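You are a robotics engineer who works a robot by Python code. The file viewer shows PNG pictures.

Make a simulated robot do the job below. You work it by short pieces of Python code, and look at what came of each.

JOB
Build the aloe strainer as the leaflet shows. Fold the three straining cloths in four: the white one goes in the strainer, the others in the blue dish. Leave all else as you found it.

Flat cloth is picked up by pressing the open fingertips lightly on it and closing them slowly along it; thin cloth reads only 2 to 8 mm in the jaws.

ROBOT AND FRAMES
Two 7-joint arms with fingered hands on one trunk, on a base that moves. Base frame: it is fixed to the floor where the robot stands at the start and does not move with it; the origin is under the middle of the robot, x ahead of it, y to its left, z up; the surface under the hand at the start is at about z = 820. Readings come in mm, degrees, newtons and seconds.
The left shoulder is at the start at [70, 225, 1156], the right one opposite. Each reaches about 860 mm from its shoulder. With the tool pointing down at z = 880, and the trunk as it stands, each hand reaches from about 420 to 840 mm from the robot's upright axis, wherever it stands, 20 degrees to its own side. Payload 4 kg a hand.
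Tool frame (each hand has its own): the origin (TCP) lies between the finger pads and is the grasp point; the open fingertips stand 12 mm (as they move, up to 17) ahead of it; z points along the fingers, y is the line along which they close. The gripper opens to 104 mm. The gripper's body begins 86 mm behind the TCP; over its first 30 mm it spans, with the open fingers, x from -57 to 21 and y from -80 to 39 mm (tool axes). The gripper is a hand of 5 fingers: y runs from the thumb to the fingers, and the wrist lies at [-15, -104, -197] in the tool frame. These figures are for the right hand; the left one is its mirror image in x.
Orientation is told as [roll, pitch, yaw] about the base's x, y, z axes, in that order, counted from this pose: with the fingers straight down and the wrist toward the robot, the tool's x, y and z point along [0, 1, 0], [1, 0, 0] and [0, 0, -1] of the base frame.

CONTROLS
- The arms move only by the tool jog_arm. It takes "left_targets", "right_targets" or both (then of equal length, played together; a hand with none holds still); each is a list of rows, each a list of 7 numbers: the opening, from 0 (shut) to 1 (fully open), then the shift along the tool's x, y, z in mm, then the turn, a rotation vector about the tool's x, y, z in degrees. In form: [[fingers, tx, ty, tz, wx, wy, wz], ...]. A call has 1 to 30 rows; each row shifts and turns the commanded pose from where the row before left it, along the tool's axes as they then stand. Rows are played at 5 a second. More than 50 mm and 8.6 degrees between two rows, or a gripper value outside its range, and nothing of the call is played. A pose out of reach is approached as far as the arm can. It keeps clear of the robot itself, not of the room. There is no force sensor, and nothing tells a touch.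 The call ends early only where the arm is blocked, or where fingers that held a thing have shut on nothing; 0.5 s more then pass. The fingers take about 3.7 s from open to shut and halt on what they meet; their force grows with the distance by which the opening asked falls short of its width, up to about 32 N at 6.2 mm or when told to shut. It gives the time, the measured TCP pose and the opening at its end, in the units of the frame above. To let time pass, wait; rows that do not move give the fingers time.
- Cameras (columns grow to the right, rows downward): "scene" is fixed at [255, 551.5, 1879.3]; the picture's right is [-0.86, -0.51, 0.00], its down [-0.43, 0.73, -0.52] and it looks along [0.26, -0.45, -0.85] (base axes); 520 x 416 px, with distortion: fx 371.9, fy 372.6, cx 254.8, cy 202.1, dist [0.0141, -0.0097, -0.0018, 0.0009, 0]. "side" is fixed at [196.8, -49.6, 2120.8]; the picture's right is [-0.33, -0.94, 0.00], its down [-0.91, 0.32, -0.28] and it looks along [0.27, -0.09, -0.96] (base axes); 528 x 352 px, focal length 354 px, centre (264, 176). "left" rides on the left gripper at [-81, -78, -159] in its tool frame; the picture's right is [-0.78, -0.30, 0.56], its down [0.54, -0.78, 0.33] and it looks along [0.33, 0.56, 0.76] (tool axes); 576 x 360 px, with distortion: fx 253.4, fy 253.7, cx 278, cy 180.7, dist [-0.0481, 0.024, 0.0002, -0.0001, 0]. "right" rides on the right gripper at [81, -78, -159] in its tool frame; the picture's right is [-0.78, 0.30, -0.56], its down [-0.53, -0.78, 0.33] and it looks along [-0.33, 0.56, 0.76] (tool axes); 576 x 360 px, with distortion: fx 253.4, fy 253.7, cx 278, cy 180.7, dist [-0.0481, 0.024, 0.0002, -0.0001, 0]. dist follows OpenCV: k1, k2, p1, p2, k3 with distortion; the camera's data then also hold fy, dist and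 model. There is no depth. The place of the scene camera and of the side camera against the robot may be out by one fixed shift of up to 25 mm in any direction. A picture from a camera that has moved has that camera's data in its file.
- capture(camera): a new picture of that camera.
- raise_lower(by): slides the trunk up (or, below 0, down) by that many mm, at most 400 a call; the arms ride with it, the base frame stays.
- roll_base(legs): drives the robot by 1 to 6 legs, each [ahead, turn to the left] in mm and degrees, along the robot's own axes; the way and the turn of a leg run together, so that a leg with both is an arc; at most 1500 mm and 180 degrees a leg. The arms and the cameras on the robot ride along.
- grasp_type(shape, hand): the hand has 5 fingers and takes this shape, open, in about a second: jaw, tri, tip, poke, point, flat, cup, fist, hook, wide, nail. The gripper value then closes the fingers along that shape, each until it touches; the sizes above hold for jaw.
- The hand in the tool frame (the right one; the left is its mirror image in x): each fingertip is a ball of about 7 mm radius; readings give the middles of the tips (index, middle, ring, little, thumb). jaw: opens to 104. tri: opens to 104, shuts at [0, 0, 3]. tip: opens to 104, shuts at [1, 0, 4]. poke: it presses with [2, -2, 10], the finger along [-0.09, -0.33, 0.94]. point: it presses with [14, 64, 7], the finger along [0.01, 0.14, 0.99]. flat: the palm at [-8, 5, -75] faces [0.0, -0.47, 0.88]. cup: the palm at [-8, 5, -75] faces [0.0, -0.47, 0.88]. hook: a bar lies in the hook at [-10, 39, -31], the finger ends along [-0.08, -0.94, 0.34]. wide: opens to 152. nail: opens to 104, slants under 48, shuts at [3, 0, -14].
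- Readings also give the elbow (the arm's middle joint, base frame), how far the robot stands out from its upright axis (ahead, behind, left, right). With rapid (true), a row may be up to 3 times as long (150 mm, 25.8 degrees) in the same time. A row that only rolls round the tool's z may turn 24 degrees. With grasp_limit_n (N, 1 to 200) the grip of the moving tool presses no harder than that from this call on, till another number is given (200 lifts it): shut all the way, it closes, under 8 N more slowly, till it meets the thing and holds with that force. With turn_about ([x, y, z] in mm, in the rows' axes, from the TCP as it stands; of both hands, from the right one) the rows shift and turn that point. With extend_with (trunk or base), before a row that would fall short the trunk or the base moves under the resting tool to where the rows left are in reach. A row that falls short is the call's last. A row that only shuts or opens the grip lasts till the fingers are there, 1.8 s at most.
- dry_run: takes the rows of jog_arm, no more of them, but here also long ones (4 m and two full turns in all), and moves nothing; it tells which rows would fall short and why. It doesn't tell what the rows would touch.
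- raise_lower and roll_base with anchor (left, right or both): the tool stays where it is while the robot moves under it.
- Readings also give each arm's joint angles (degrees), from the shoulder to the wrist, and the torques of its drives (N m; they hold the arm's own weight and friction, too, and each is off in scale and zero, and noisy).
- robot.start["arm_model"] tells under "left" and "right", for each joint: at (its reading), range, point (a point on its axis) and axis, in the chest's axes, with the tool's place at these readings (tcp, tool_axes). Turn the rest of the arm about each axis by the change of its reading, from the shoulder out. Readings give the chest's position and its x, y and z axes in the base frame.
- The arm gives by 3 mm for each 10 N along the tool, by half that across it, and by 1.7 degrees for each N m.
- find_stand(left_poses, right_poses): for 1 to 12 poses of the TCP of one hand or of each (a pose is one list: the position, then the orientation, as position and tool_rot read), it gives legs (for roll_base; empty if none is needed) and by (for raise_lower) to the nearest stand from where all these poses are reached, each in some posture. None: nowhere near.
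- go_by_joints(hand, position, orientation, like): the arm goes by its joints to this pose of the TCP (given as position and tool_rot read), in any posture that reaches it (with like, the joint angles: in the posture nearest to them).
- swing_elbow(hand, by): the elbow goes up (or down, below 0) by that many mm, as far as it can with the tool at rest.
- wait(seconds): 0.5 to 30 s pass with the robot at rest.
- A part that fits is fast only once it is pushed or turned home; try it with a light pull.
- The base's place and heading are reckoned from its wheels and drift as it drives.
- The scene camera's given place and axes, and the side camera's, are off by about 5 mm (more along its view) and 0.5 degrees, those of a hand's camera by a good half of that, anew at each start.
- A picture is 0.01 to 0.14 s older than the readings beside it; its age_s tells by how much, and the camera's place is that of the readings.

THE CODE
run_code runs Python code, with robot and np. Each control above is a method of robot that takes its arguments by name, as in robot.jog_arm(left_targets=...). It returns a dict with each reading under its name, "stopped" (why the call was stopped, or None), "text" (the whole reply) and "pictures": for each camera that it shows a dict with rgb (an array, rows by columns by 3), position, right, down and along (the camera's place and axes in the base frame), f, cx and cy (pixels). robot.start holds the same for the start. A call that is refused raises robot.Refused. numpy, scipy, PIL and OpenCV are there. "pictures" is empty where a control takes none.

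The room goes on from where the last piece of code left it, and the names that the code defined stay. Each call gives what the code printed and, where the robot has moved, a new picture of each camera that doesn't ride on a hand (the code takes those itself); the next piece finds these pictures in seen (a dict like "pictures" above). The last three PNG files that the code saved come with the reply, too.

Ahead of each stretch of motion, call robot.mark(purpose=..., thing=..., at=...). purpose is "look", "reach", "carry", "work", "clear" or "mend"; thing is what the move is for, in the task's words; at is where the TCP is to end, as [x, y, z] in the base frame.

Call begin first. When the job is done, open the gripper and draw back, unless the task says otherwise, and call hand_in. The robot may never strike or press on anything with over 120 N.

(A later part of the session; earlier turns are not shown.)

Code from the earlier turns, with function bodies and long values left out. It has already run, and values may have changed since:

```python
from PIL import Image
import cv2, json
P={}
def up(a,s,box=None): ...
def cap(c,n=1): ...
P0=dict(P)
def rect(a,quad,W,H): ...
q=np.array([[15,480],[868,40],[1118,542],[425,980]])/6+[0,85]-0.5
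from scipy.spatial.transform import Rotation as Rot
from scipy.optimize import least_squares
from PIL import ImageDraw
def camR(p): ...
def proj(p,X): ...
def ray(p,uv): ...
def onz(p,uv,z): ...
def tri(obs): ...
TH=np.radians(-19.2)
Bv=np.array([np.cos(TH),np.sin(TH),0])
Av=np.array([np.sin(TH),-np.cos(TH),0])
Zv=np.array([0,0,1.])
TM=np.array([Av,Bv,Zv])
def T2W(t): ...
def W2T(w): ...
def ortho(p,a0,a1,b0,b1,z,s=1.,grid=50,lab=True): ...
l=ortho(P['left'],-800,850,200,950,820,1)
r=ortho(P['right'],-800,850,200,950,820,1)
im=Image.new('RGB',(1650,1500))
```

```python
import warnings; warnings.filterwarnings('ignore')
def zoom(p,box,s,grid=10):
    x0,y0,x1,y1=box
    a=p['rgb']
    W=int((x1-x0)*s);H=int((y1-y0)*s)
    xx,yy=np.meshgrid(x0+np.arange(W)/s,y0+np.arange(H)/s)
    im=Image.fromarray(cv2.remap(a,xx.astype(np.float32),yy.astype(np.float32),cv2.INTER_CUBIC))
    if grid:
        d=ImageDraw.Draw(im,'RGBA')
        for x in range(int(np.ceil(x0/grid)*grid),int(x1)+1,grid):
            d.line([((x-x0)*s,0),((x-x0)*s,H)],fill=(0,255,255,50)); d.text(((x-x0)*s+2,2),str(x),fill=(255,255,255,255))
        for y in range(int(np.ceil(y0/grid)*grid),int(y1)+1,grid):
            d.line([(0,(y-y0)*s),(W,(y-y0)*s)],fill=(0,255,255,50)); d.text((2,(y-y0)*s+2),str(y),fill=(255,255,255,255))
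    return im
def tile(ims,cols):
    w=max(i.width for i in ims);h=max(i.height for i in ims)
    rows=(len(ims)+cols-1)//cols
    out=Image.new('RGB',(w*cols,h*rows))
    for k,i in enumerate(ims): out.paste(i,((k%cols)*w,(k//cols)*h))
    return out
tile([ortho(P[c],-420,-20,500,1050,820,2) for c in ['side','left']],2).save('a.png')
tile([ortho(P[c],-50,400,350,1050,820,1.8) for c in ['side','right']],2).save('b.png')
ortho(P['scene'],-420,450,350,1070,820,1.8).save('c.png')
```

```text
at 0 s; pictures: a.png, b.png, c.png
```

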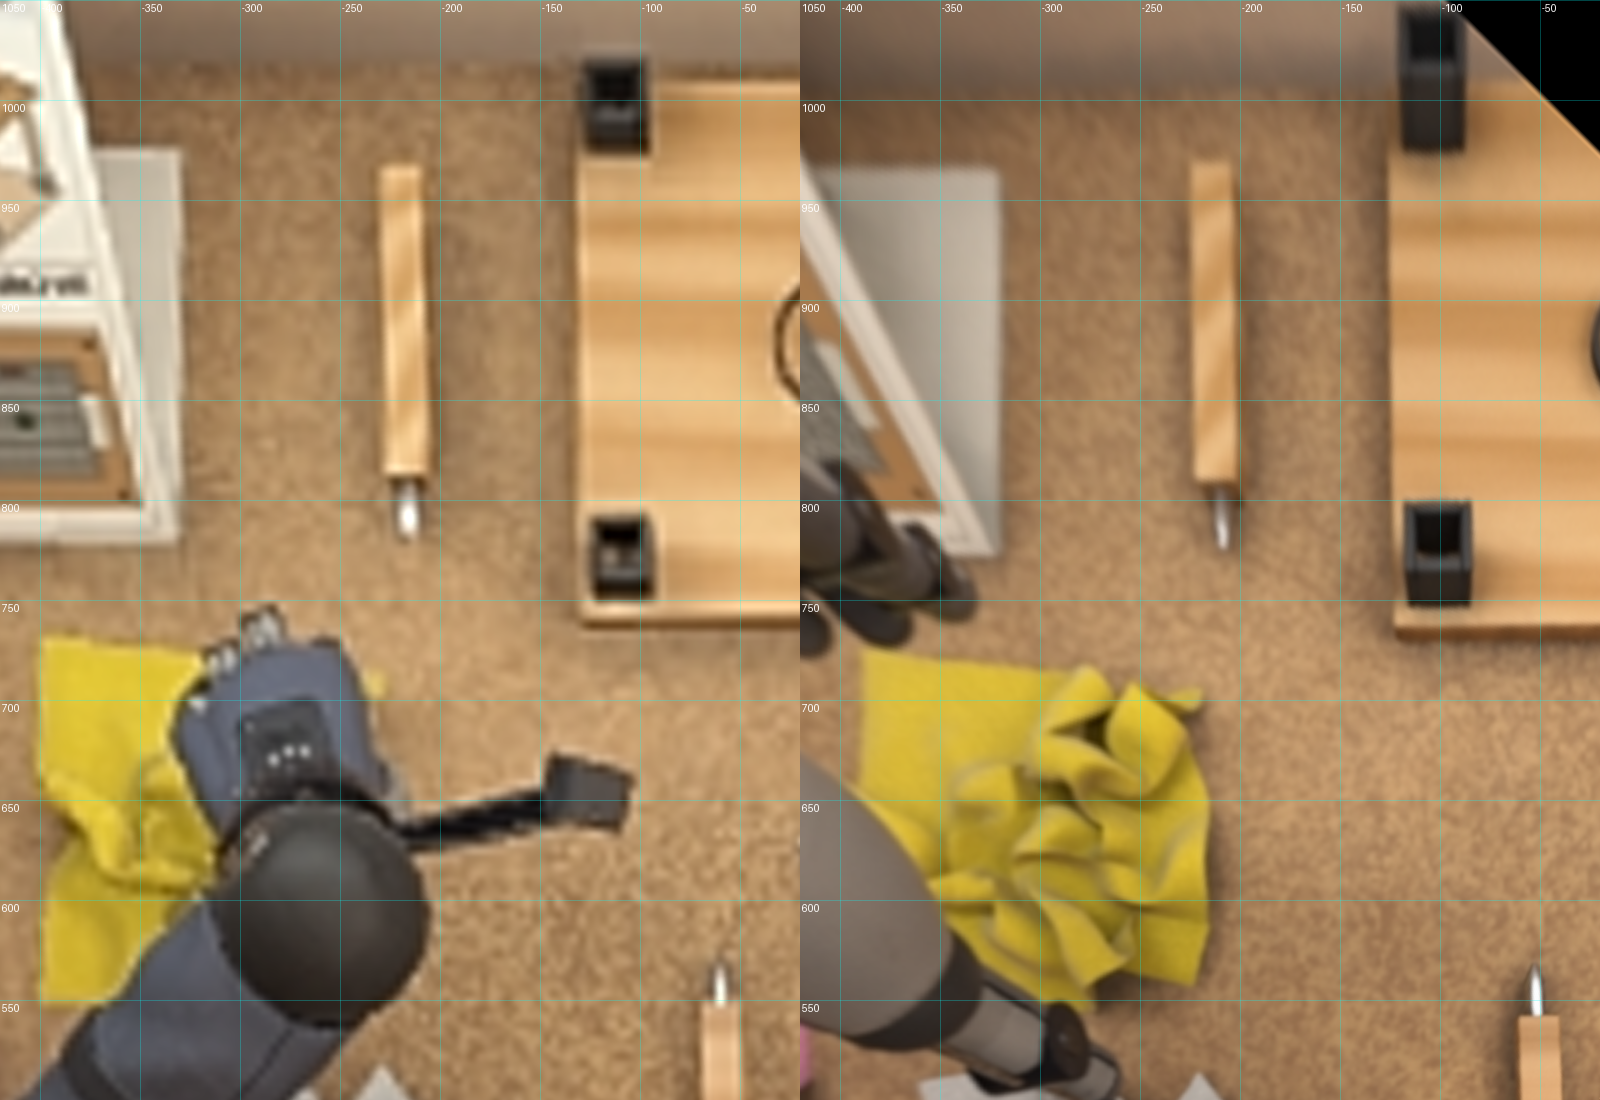

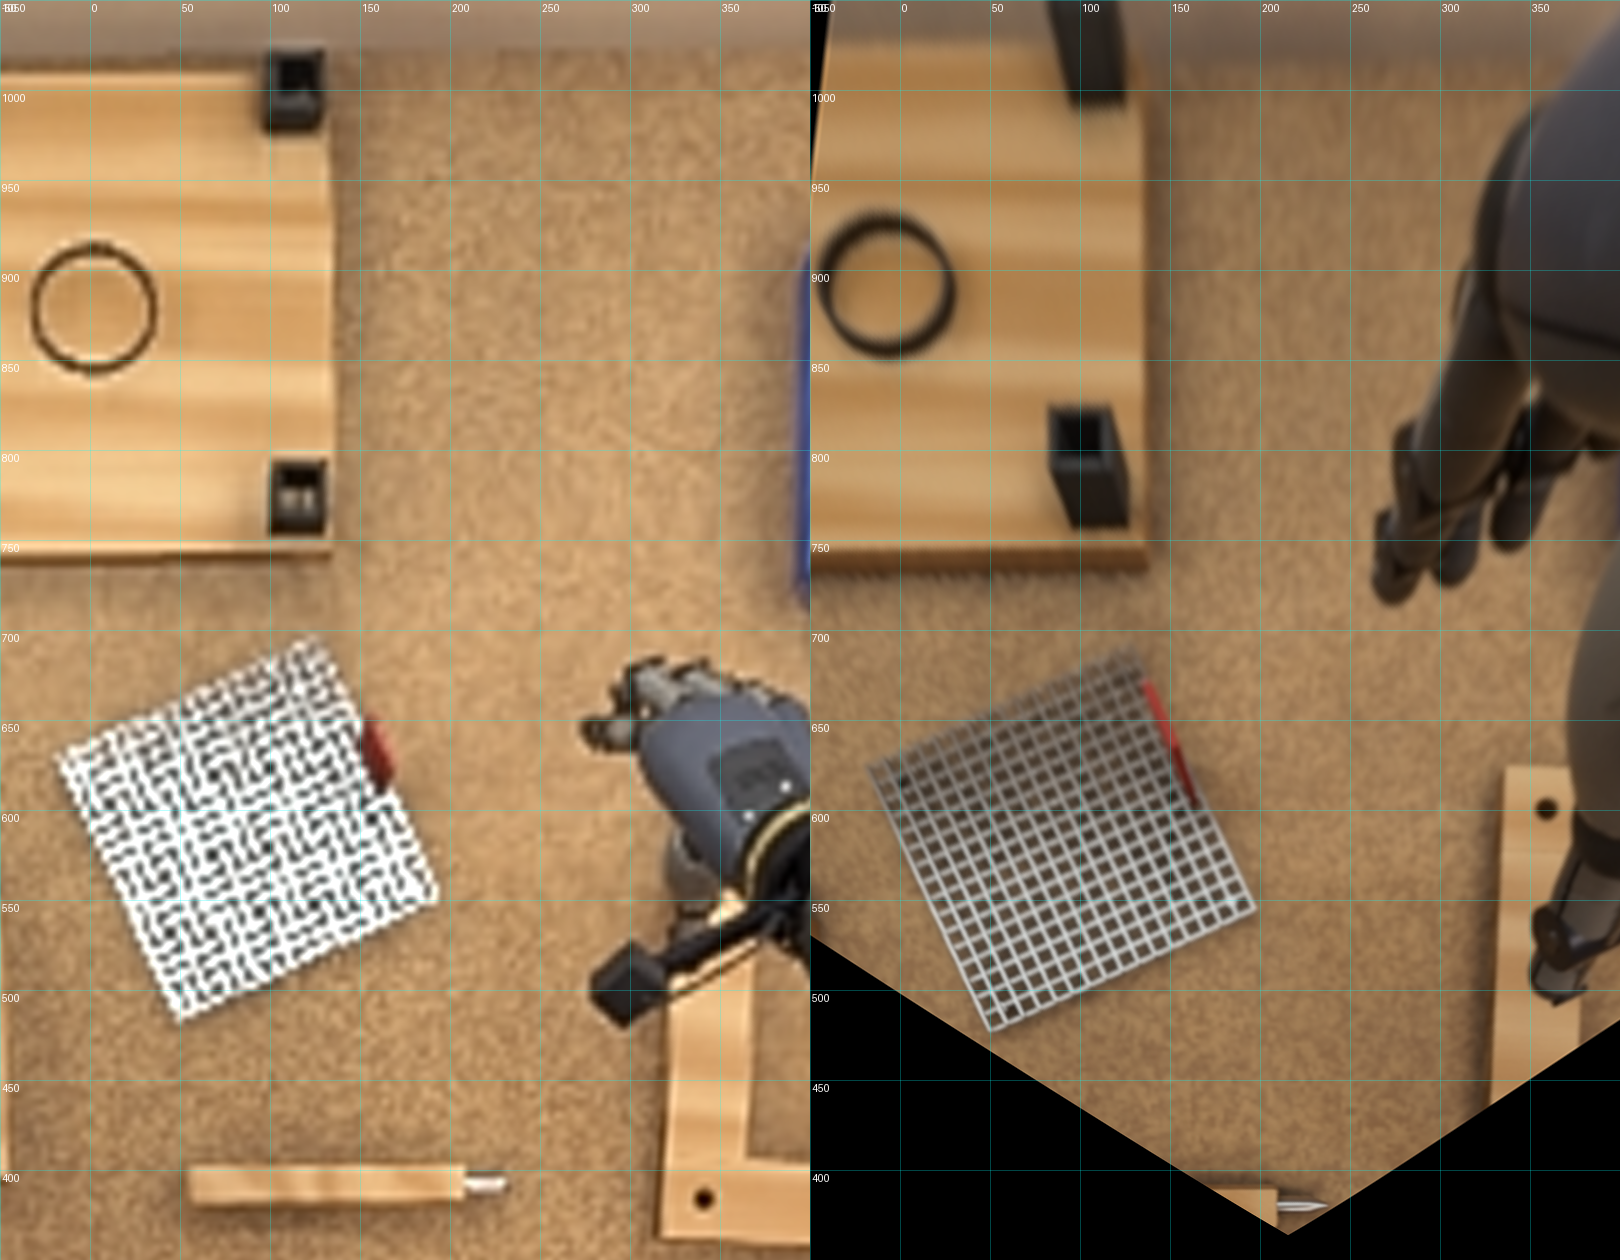

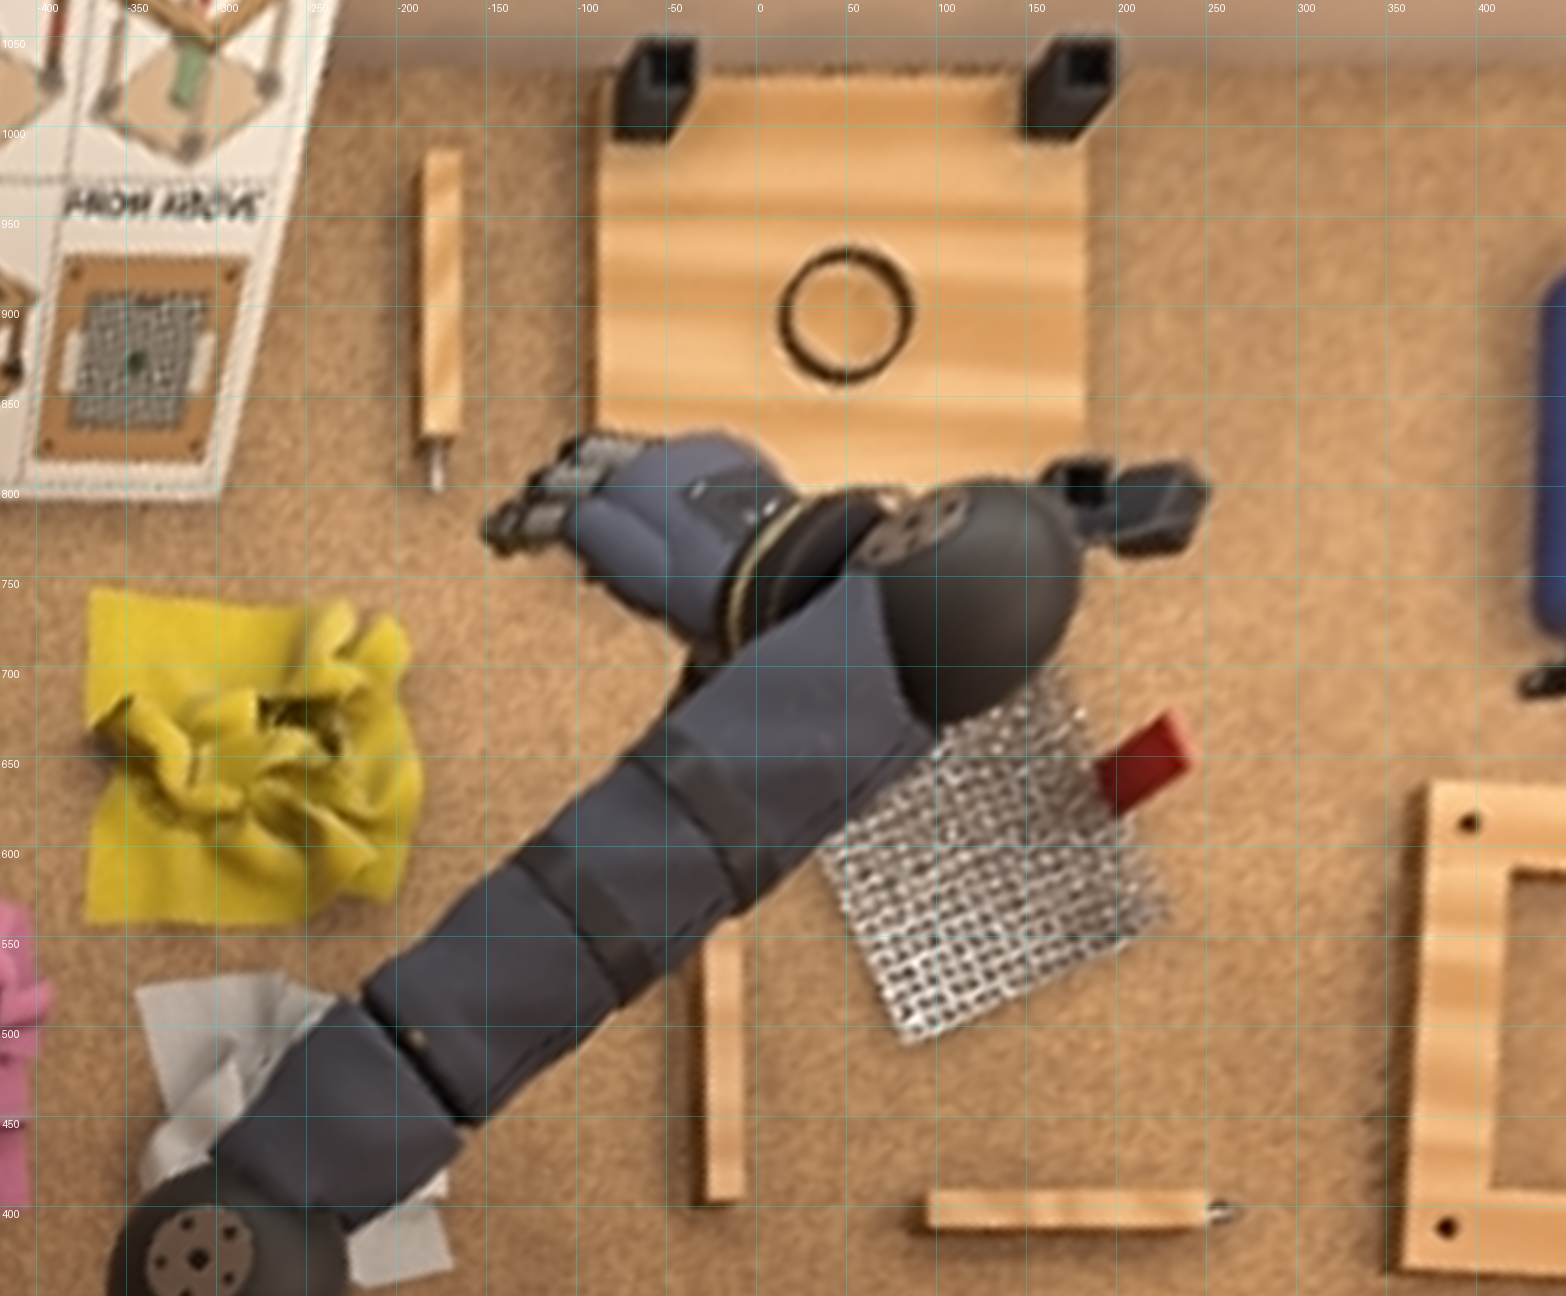

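```python
import time
def o2uv(p,a,b,z=820): return proj(p,T2W([a,b,z]))
sA=lambda x,y:('side',-420+x/2,1050-y/2); lA=lambda x,y:('left',-420+(x-800)/2,1050-y/2)
sB=lambda x,y:('side',-50+x/1.8,1050-y/1.8); rB=lambda x,y:('right',-50+(x-810)/1.8,1050-y/1.8)
cC=lambda x,y:('scene',-420+x/1.8,1070-y/1.8)
PT={
'yel_fl':([sA(41,637),lA(863,648),cC(91,588)],2),
'yel_nl':([sA(41,1005),cC(85,921)],2),
'lf_fr':([sA(182,149),lA(1000,170)],3),
'lf_nr':([sA(180,543),lA(1000,556)],3),
'A_fl':([sA(380,166),lA(1191,162),cC(425,150)],None),
'A_fr':([sA(420,165),lA(1231,160),cC(461,150)],None),
'A_nl':([sA(386,475),lA(1196,482),cC(423,434)],None),
'A_nr':([sA(428,474),lA(1236,481),cC(459,433)],None),
'A_tip':([sA(408,541),lA(1223,551),cC(436,492)],None),
'ring':([sB(94,309),rB(887,284),cC(846,315),('left',12,879)],None),
'm_l':([sB(54,758),rB(865,765),('left',-10,624)],3),
'm_n':([sB(178,1023),rB(990,1031),cC(905,1047)],3),
'm_r':([sB(440,899),rB(1257,908),cC(1172,915)],3),
'h_fl':([rB(1547,809),cC(1469,823)],None),
'h_nl':([sB(704,1198),cC(1446,1227)],None),
'C_tip':([rB(1328,1206),sB(508,1184),cC(1240,1212)],None),
'C_end':([sB(190,1184),cC(928,1207)],None),
'B_end':([('side',-56,396),cC(725,1198)],None),
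'B_tip':([sA(720,962),lA(1535,964)],None),
'tray_h':([('side',697,458),('scene',740,458)],1),
'wh_fl':([lA(920,1083),cC(137,987)],2),
's_nl':([sA(620,540),lA(1438,529)],None),
's_nr':([sB(298,484),rB(1081,436),cC(1080,487)],None),
's_fl':([sA(616,85),lA(1432,36),cC(668,66)],None),
's_fr':([sB(296,76),cC(1088,66)],None),
'b_nr':([sB(332,551),rB(1147,547)],None),
'b_nl':([sA(582,618),lA(1396,625)],None),
}
cams=['scene','side','left','right']
def adj(p,x):
    q=dict(p); R=Rot.from_rotvec(np.radians(x[3:6])).as_matrix()
    M=camR(p)@R.T
    q['position']=p['position']+x[:3]; q['right'],q['down'],q['along']=M
    return q
names=list(PT)
obs=[(i,c,o2uv(P0[c],a,b)) for i,n in enumerate(names) for c,a,b in PT[n][0]]
X0=np.array([T2W([PT[n][0][0][1],PT[n][0][0][2],830]) for n in names])
def res(x):
    C={c:adj(P0[c],x[6*k:6*k+6]) for k,c in enumerate(cams)}
    X=x[25:].reshape(-1,3); zt=x[24]; r=[]
    for i,c,uv in obs: r+=list((proj(C[c],X[i])-uv)/0.5)
    for i,n in enumerate(names):
        if PT[n][1] is not None: r.append((X[i,2]-zt-PT[n][1])/1.0)
    r+=list(x[0:3]/15)+list(x[3:6]/.4)+list(x[6:9]/15)+list(x[9:12]/.4)
    for k in (12,18): r+=list(x[k:k+3]/2)+list(x[k+3:k+6]/.25)
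    r.append((zt-820)/5)
    return np.array(r)
s=least_squares(res,np.r_[np.zeros(24),820,X0.ravel()],loss='soft_l1')
print(s.cost,'table z',s.x[24]); 
for k,c in enumerate(cams): print(c,np.round(s.x[6*k:6*k+6],2).tolist())
for i,n in enumerate(names): print(n,W2T(s.x[25:].reshape(-1,3)[i]))
CX={c:s.x[6*k:6*k+6] for k,c in enumerate(cams)}
Q={c:adj(P0[c],CX[c]) for c in cams}
zoom(P0['scene'],(280,120,520,416),4,20).save('a.png')
zoom(P0['side'],(160,230,400,352),5,20).save('b.png')
```

```text
16.330120050864934 table z 820.8571679463762
scene [0.63, 8.42, -5.27, 0.43, 0.33, 0.4]
side [-0.52, -5.66, 0.13, 0.06, 0.26, -0.15]
left [-1.67, 0.69, 3.85, 0.16, -0.1, -0.4]
right [1.67, -0.73, -4.44, -0.19, -0.04, 0.03]
yel_fl [-390.2  726.9  822.7]
yel_nl [-392.   543.1  822.8]
lf_fr [-319.   966.7  823.8]
lf_nr [-320.2  772.5  823.8]
A_fl [-217.3  949.2  839.9]
A_fr [-197.9  949.3  840.4]
A_nl [-216.4  797.9  838. ]
A_nr [-197.   798.3  838. ]
A_tip [-206.3  770.3  830. ]
ring [  9.2 863.2 837.4]
m_l [-11.  621.5 824.7]
m_n [ 55.8 478.1 823.8]
m_r [200.  545.1 823.9]
h_fl [353.6 594.8 832. ]
h_nl [344.3 377.  832.2]
C_tip [238.1 384.5 827.8]
C_end [ 61.3 384.9 836.6]
B_end [-48.7 388.8 837.5]
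B_tip [-52.  567.5 811.2]
tray_h [702.4 450.7 821.8]
wh_fl [-363.1  508.6  822.5]
s_nl [-99.9 755.9 862.8]
s_nr [119.1 755.3 862.5]
s_fl [-100.9  971.9  865.5]
s_fr [117.9 971.4 866.6]
b_nr [141.7 734.7 829.7]
b_nl [-120.9  729.5  835.4]
at 0 s; pictures: a.png, b.png
```

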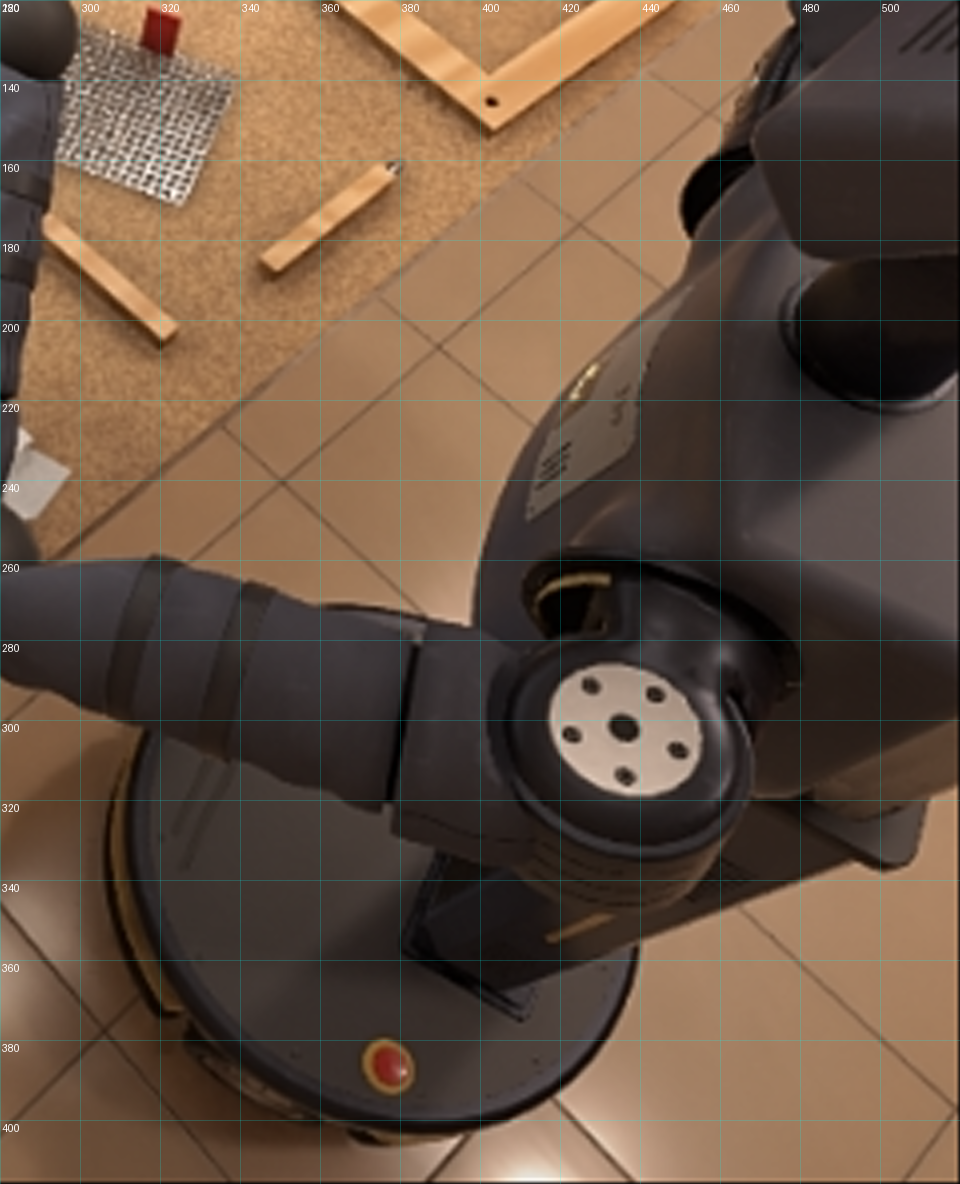

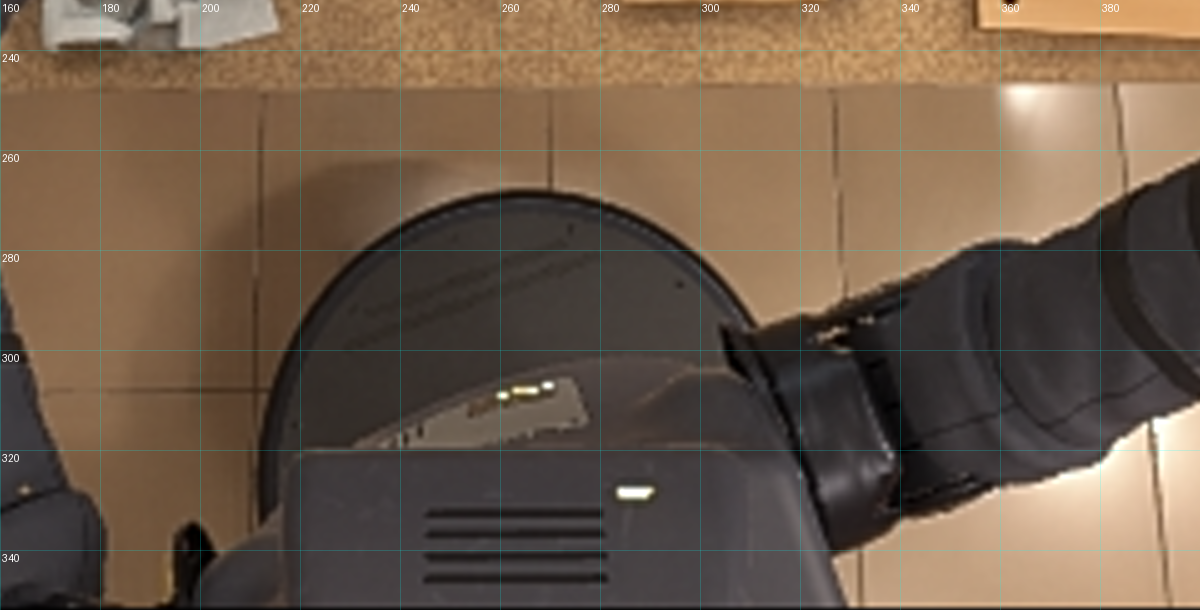

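```python
print('led',tri([(Q['side'],(265,308)),(Q['scene'],(426,216))]))
for z in (900,1000,1100,1200): print(z,onz(Q['side'],(262,303),z),onz(Q['side'],(285,301),z), onz(Q['scene'],(398,270),z), onz(Q['scene'],(470,319),z))
for z in (250,300,350): print('col',z,onz(Q['scene'],(381,357),z),onz(Q['scene'],(411,375),z),'base',onz(Q['side'],(265,268),z),onz(Q['scene'],(310,320),z))
print('edge',W2T(onz(Q['side'],[(50,249),(160,248),(264,247.5),(390,246.5)],820)))
print('far edge',W2T(onz(Q['side'],[(200,78),(330,77),(459,76)],820)))
tile([zoom(Q['side'],(35,195,95,255),10),zoom(Q['scene'],(105,310,165,370),10)],2).save('a.png')
tile([zoom(Q['side'],(420,165,500,245),10),zoom(Q['scene'],(405,45,485,125),10)],2).save('b.png')
tile([zoom(Q['side'],(355,80,465,160),7),zoom(Q['scene'],(300,15,410,95),7)],2).save('c.png')
```

```text
led (array([ 122.3,  -33.1, 1072.7]), [np.float64(1.036793553743461), np.float64(1.0367935537434816)])
900 [129.  -25.5 900. ] [110.  -98.2 900. ] [105.3  43.7 900. ] [-97.6  75.6 900. ]
1000 [ 134.5  -27.9 1000. ] [ 117.1  -94.7 1000. ] [ 120.7   96.7 1000. ] [ -61.3  125.3 1000. ]
1100 [ 140.   -30.4 1100. ] [ 124.1  -91.2 1100. ] [ 136.2  149.7 1100. ] [ -25.1  175.  1100. ]
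1200 [ 145.5  -32.8 1200. ] [ 131.2  -87.6 1200. ] [ 151.6  202.7 1200. ] [  11.2  224.8 1200. ]
col 250 [-63.7  91.2 250. ] [-189.8   93.1  250. ] base [247.5 -79.8 250. ] [249.5 107.7 250. ]
col 300 [-53.8 105.6 300. ] [-176.1  107.4  300. ] base [246.1 -79.2 300. ] [249.6 121.6 300. ]
col 350 [-44. 120. 350.] [-162.4  121.8  350. ] base [244.8 -78.5 350. ] [249.8 135.6 350. ]
edge [[-783.6  311.1  820. ]
 [-387.   313.7  820. ]
 [ -11.3  314.5  820. ]
 [ 444.5  317.   820. ]]
far edge [[-276.1 1009.5  820. ]
 [ 265.5 1013.1  820. ]
 [ 804.2 1016.7  820. ]]
at 0 s; pictures: a.png, b.png, c.png
```

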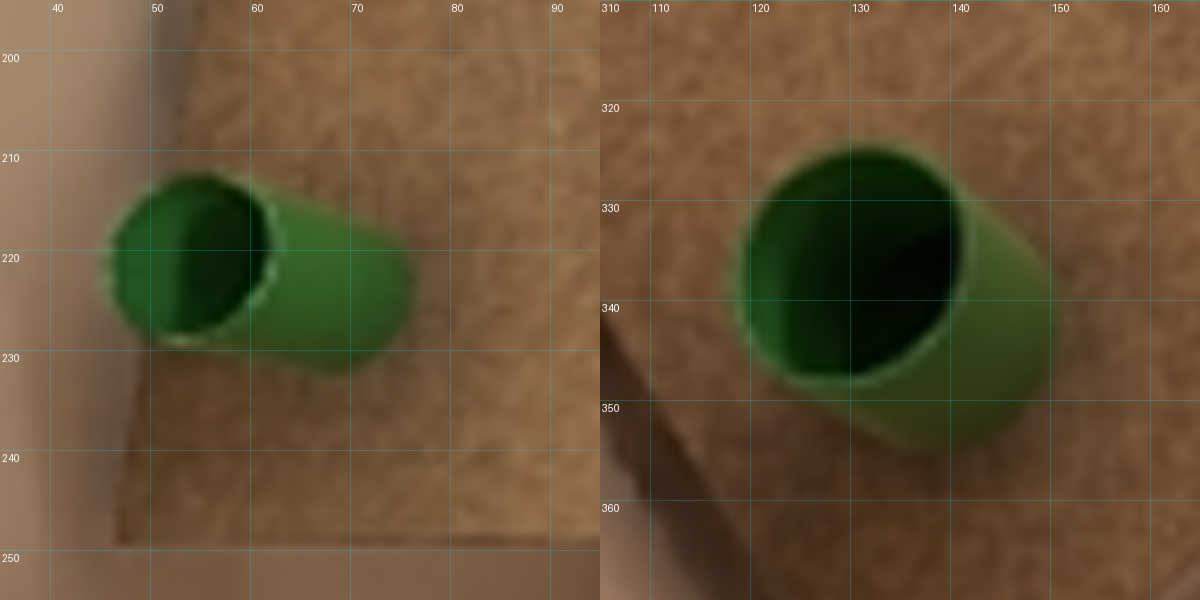

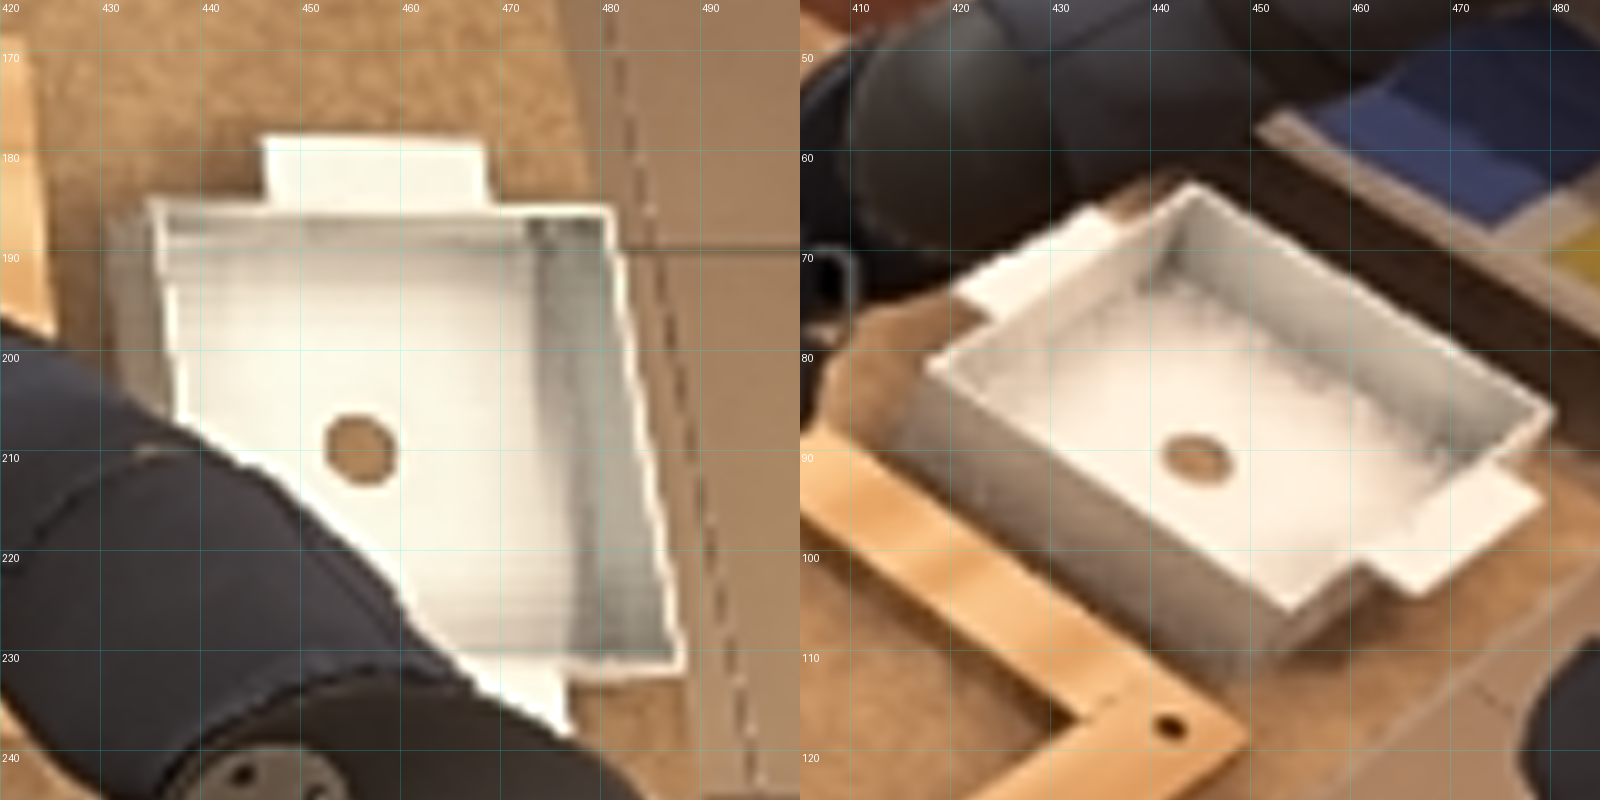

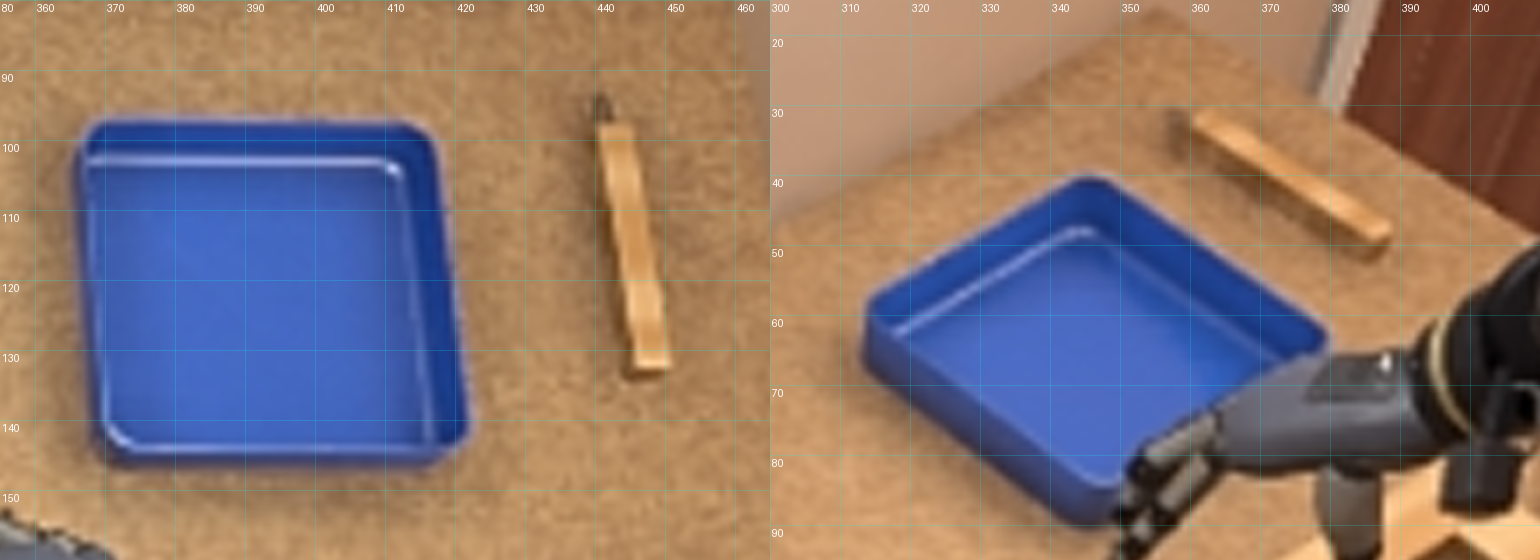

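```python
def t2(side,scene):
    X,e=tri([(Q['side'],side),(Q['scene'],scene)]); return W2T(X),np.round(e,1)
print('cup top',t2((54.1,220.7),(130.2,336.3)))
for z in (820,): print('cup bottom',W2T(onz(Q['side'],[(76.5,223),(68.5,232.5)],z)),W2T(onz(Q['scene'],[(151.5,341),(137.5,355.5)],z)))
print('rim',W2T(onz(Q['side'],[(45.3,222),(63,219),(55,212),(53,229.5)],912)),W2T(onz(Q['scene'],[(118,337),(142.3,334),(132,324),(128,348.5)],912)))
print('tray fl',t2((435,185),(417.3,81.3)));print('tray fr',t2((481.3,185.5),(444,63)));print('tray nr',t2((488.5,232.3),(480.5,86)))
print('tab f l',t2((446,178.5),(420,73.5)),'tab f r',t2((468.5,179),(434.3,65.5)),'tab n r',t2((477.3,239),(479.5,95)))
print('tray nl', W2T(onz(Q['scene'],[(454,106.3),(466.5,104.8)],865)))
print('D top', t2((442.8,97.5),(361.5,31.8)), t2((448,132.5),(387.2,49.2)))
print('dish', W2T(onz(Q['side'],[(366,110),(368.5,140),(390,97),(418.5,110),(421.5,138),(395,144)],860)))
print('dish', W2T(onz(Q['scene'],[(330,47),(360,49),(325,69)],860)))

AM=robot.start['arm_model']
def rotm(ax,deg):
    ax=np.asarray(ax,float);ax=ax/np.linalg.norm(ax);t=np.radians(deg)
    K=np.array([[0,-ax[2],ax[1]],[ax[2],0,-ax[0]],[-ax[1],ax[0],0]])
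    return np.eye(3)+np.sin(t)*K+(1-np.cos(t))*K@K
def fk(h,q,full=False):
    m=AM[h];R=np.eye(3);t=np.zeros(3);pts=[];axs=[]
    for i in range(7):
        p=np.array(m['point'][i]);a=np.array(m['axis'][i])
        pts.append(R@p+t);axs.append(R@a)
        Ri=rotm(a,q[i]-m['at'][i]); t=R@(p-Ri@p)+t; R=R@Ri
    pos=R@np.array(m['tcp'])+t; Rt=R@np.array(m['tool_axes']).T
    return (pos,Rt,np.array(pts),np.array(axs)) if full else (pos,Rt)
R0=np.array([[0,1,0],[1,0,0],[0,0,-1.]]).T
def rpy2R(r): return Rot.from_euler('xyz',r,degrees=True).as_matrix()@R0
def R2rpy(R): return Rot.from_matrix(R@R0.T).as_euler('xyz',degrees=True)
S=robot.start
for h in ('left','right'): print(fk(h,S[h+'_joint angles']))
import inspect
print([m for m in dir(robot) if not m.startswith('_')])
```

```text
cup top (array([-728. ,  397.7,  916.6]), array([0.4, 0.4]))
cup bottom [[-701.8  405.   820. ]
 [-725.9  370.2  820. ]] [[-701.6  384.1  820. ]
 [-749.4  376.5  820. ]]
rim [[-760.4  394.4  912. ]
 [-701.4  404.6  912. ]
 [-732.8  429.   912. ]
 [-729.8  368.7  912. ]] [[-752.4  416.8  912. ]
 [-702.6  384.5  912. ]
 [-709.8  422.   912. ]
 [-747.   377.4  912. ]]
tray fl (array([620. , 536.9, 858. ]), array([0.3, 0.3]))
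tray fr (array([791.9, 535.2, 856. ]), array([0.3, 0.3]))
tray nr (array([786.7, 363.2, 857. ]), array([0.6, 0.6]))
tab f l (array([665.1, 560.2, 857.2]), array([1.5, 1.5])) tab f r (array([750.1, 556.2, 855. ]), array([4.1, 4.1])) tab n r (array([744.8, 339.3, 854. ]), array([0.2, 0.2]))
tray nl [[607.1 363.1 865. ]
 [648.9 337.8 865. ]]
D top (array([713.5, 906.4, 835.8]), array([1.7, 1.7])) (array([714.2, 757.1, 831.3]), array([0.1, 0.1]))
dish [[390.2 841.  860. ]
 [389.3 714.6 860. ]
 [490.3 897.7 860. ]
 [596.3 840.6 860. ]
 [593.  722.4 860. ]
 [488.9 698.  860. ]]
dish [[505.3 901.4 860. ]
 [592.  811.7 860. ]
 [392.2 818.8 860. ]]
(array([ 610. ,   -2.8, -141. ]), array([[ 0.,  1.,  0.],
       [ 1., -0., -0.],
       [-0.,  0., -1.]]))
(array([ 415.5, -432.9, -176.7]), array([[ 0.,  1.,  0.],
       [ 1., -0., -0.],
       [-0.,  0., -1.]]))
['Refused', 'start']
at 0 s; pictures: none, as the robot has not moved
```

```python
def Rt(y,z):  # tool axes given in table coordinates -> world rotation
    y=np.array(y,float);z=np.array(z,float);z/=np.linalg.norm(z);y=y-z*(y@z);y/=np.linalg.norm(y)
    return np.array([T2W(np.cross(y,z)),T2W(y),T2W(z)]).T
def pose6(t,R): return [float(v) for v in np.r_[T2W(t),R2rpy(R)]]
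def drive(x,y,h,legs):
    for d,t in legs:
        if abs(t)<1e-6: x+=d*np.cos(np.radians(h));y+=d*np.sin(np.radians(h))
        else:
            r=d/np.radians(t); x+=r*(np.sin(np.radians(h+t))-np.sin(np.radians(h))); y-=r*(np.cos(np.radians(h+t))-np.cos(np.radians(h)))
        h+=t
    return x,y,h
c15,s15=np.cos(np.radians(15)),np.sin(np.radians(15))
Dp=pose6([714,860,832],Rt([-1,0,0],[0,-s15,-c15]))
FRp=pose6([118,972,945],Rt([-1,0,0],[0,c15,-s15]))
FLp=pose6([-100,972,945],Rt([1,0,0],[0,c15,-s15]))
Ap=pose6([-207,840,832],Rt([-1,0,0],[0,s15,-c15]))
for kw in [dict(right_poses=[Dp]),dict(right_poses=[Dp,FRp]),dict(right_poses=[Dp,FRp],left_poses=[FLp,Ap]),dict(right_poses=[FRp],left_poses=[FLp]),dict(right_poses=[pose6([118,972,845],Rt([0,-1,0],[0,0,-1]))])]:
    try:
        r=robot.find_stand(**kw); print({k:v for k,v in r.items() if k!='pictures'})
        if r.get('legs'):
            x,y,h=drive(0,0,0,r['legs']); print('  ->',W2T([x,y,0]),h+19.2)
    except Exception as e: print('ERR',e)
```

```text
{'stopped': None, 'text': 'legs: [[0.0, -82.9], [604.7, 0.0], [0.0, 97.9]]\nby: 0.0', 'legs': [[0.0, -82.9], [604.7, 0.0], [0.0, 97.9]], 'by': 0.0}
  -> [542.1 267.9   0. ] 34.2
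{'stopped': None, 'text': 'legs: [[0.0, -81.9], [530.3, 0.0], [0.0, 111.9]]\nby: -100.0', 'legs': [[0.0, -81.9], [530.3, 0.0], [0.0, 111.9]], 'by': -100.0}
  -> [471.2 243.2   0. ] 49.2
{'stopped': None, 'text': 'legs: None\nby: None', 'legs': None, 'by': None}
{'stopped': None, 'text': 'legs: [[0.0, -33.7], [270.4, 0.0], [0.0, 18.7]]\nby: 0.0', 'legs': [[0.0, -33.7], [270.4, 0.0], [0.0, 18.7]], 'by': 0.0}
  -> [ 67.7 261.8   0. ] 4.199999999999996
{'stopped': None, 'text': 'legs: [[0.0, -33.7], [270.4, 0.0], [0.0, 63.7]]\nby: -100.0', 'legs': [[0.0, -33.7], [270.4, 0.0], [0.0, 63.7]], 'by': -100.0}
  -> [ 67.7 261.8   0. ] 49.2
at 0 s; pictures: scene, side
```

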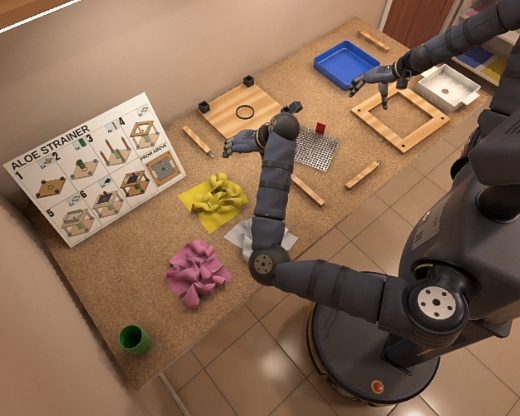

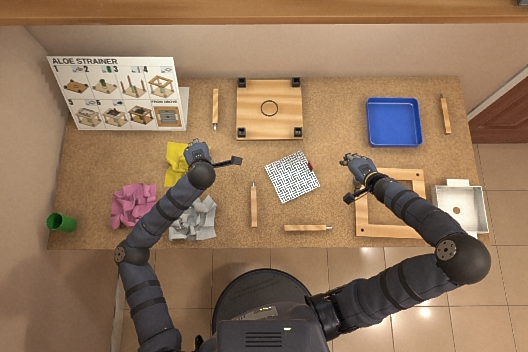

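```python
LIM={h:np.array(AM[h]['range']) for h in AM}
def ik(h,pos,R,q0,iters=60,ns=0.0,clip=True):
    q=np.array(q0,float);lo,hi=LIM[h].T
    for it in range(iters):
        p,Rc,pts,axs=fk(h,q,True)
        e=np.r_[pos-p,200*Rot.from_matrix(R@Rc.T).as_rotvec()]
        J=np.vstack([np.cross(axs,p-pts).T,200*axs.T])
        if np.linalg.norm(e)<0.05 and (ns==0 or it>25): break
        n=np.linalg.norm(e)
        if n>80: e=e*80/n
        Ji=J.T@np.linalg.inv(J@J.T+25*np.eye(6))
        dq=np.degrees(Ji@e)
        if ns and it<iters-8:
            g=-(1/(hi-q+3)**2-1/(q-lo+3)**2)*3000*ns
            g=np.clip(g,-4,4); dq+=(np.eye(7)-np.linalg.pinv(J)@J)@g
        q=q+dq
        if clip: q=np.clip(q,lo,hi)
    p,Rc,pts,axs=fk(h,q,True)
    err=np.linalg.norm(np.r_[pos-p,200*Rot.from_matrix(R@Rc.T).as_rotvec()])
    return q,err,np.minimum(q-lo,hi-q).min(),pts
def chest(stand):
    a,b,hd,z=stand
    return T2W([a,b,z]),rotm([0,0,1],hd-19.2)
rng=np.random.default_rng(0)
def sols(h,t,R,stand,n=14):
    c,Rc=chest(stand); pos=Rc.T@(T2W(t)-c); Rl=Rc.T@R; out=[]
    lo,hi=LIM[h].T
    for i in range(n):
        q,err,m,pts=ik(h,pos,Rl,lo+(hi-lo)*(0.15+0.7*rng.random(7)),ns=1)
        if err<1 and not any(np.abs(q-o[1]).max()<25 for o in out): out.append((m,q,W2T(Rc@pts[3]+c)))
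    return sorted(out,key=lambda o:-o[0])
def show(name,h,t,R,stand,k=3):
    s=sols(h,t,R,stand); print(name,h,'NONE' if not s else '')
    for m,q,e in s[:k]: print('     margin %.0f'%m,np.round(q).astype(int),'elbow',np.round(e))
for h in AM:
    pts=np.array(AM[h]['point']); print(np.linalg.norm(pts[3]-pts[1]),np.linalg.norm(pts[5]-pts[3]))
st=(380,260,0,1156)
show('D up-down','right',[714,860,832],Rt([-1,0,0],[0,-s15,-c15]),st)
show('D normal','right',[714,860,832],Rt([1,0,0],[0,-s15,-c15]),st)
show('FR ud','right',[118,972,945],Rt([-1,0,0],[0,c15,-s15]),st)
show('FL ud','left',[-100,972,945],Rt([1,0,0],[0,c15,-s15]),st)
show('NR ud','right',[118,755,945],Rt([-1,0,0],[0,c15,-s15]),st)
show('NL ud','left',[-100,755,945],Rt([1,0,0],[0,c15,-s15]),st)
show('A ud','left',[-207,840,832],Rt([-1,0,0],[0,s15,-c15]),st)
show('B ud','left',[-50,500,832],Rt([1,0,0],[0,-s15,-c15]),st)
show('C ud','right',[170,385,832],Rt([0,1,0],[-s15,0,-c15]),(0,0,19.2,1156))
```

```text
330.64970890657077 310.638600305886
330.6392142502156 310.7543885450373
D up-down right NONE
D normal right 
     margin 14 [  86   27 -109   57 -107  101  -64] elbow [ 737.  631. 1127.]
     margin 7 [ 54 -16  33  57 -76 -99  60] elbow [527. 600. 983.]
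     margin 2 [  50   -2    5   57  133  113 -113] elbow [596. 594. 957.]
FR ud right 
     margin 4 [ 69 -19 -83  42  -6 -23  -5] elbow [ 481.  617. 1049.]
     margin 4 [  79  -19 -106   42   -4  -24   21] elbow [ 477.  629. 1094.]
     margin 0 [ 57 -23 -54  42  -7 -21 -38] elbow [ 461.  586. 1005.]
FL ud left 
     margin 47 [ 56  58 -56  49 -25  50   9] elbow [-117.  491. 1059.]
     margin 47 [ 46  52 -28  49 -50  56  18] elbow [ -99.  494. 1021.]
     margin 47 [ 42  40   3  49 -81  68  24] elbow [-56. 514. 980.]
NR ud right 
     margin 13 [ 62 -10 -93  92 -13 -65   0] elbow [ 530.  614. 1005.]
     margin 11 [ 39 -12 -74  92 -22 -58 -26] elbow [516. 536. 914.]
     margin 0 [ 17 -23 -56  92 -28 -47 -55] elbow [462. 426. 874.]
NL ud left 
     margin 47 [-17  48  35  97 -62  61  33] elbow [-98. 283. 948.]
     margin 47 [ 63  99 -93  97  19  42 -24] elbow [-174.  303. 1169.]
     margin 43 [ -2 104 -43  97  42  49 -41] elbow [-168.  346. 1225.]
A ud left 
     margin 42 [ 67  65 -81  75  43 -73 117] elbow [-136.  476. 1097.]
     margin 33 [  89   64 -114   75 -127   66  -56] elbow [-133.  492. 1144.]
     margin 28 [ 31  32   7  75  -8 -87  75] elbow [-20. 490. 925.]
B ud left 
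     margin 37 [  81  101 -108  107  123  -77  -91] elbow [-173.  288. 1157.]
     margin 32 [ 30 101 -65 107 132 -69 -97] elbow [-172.  314. 1200.]
     margin 28 [-25 119 -32 107 -18  54  58] elbow [-138.  409. 1287.]
C ud right NONE
at 0 s; pictures: none, as the robot has not moved
```

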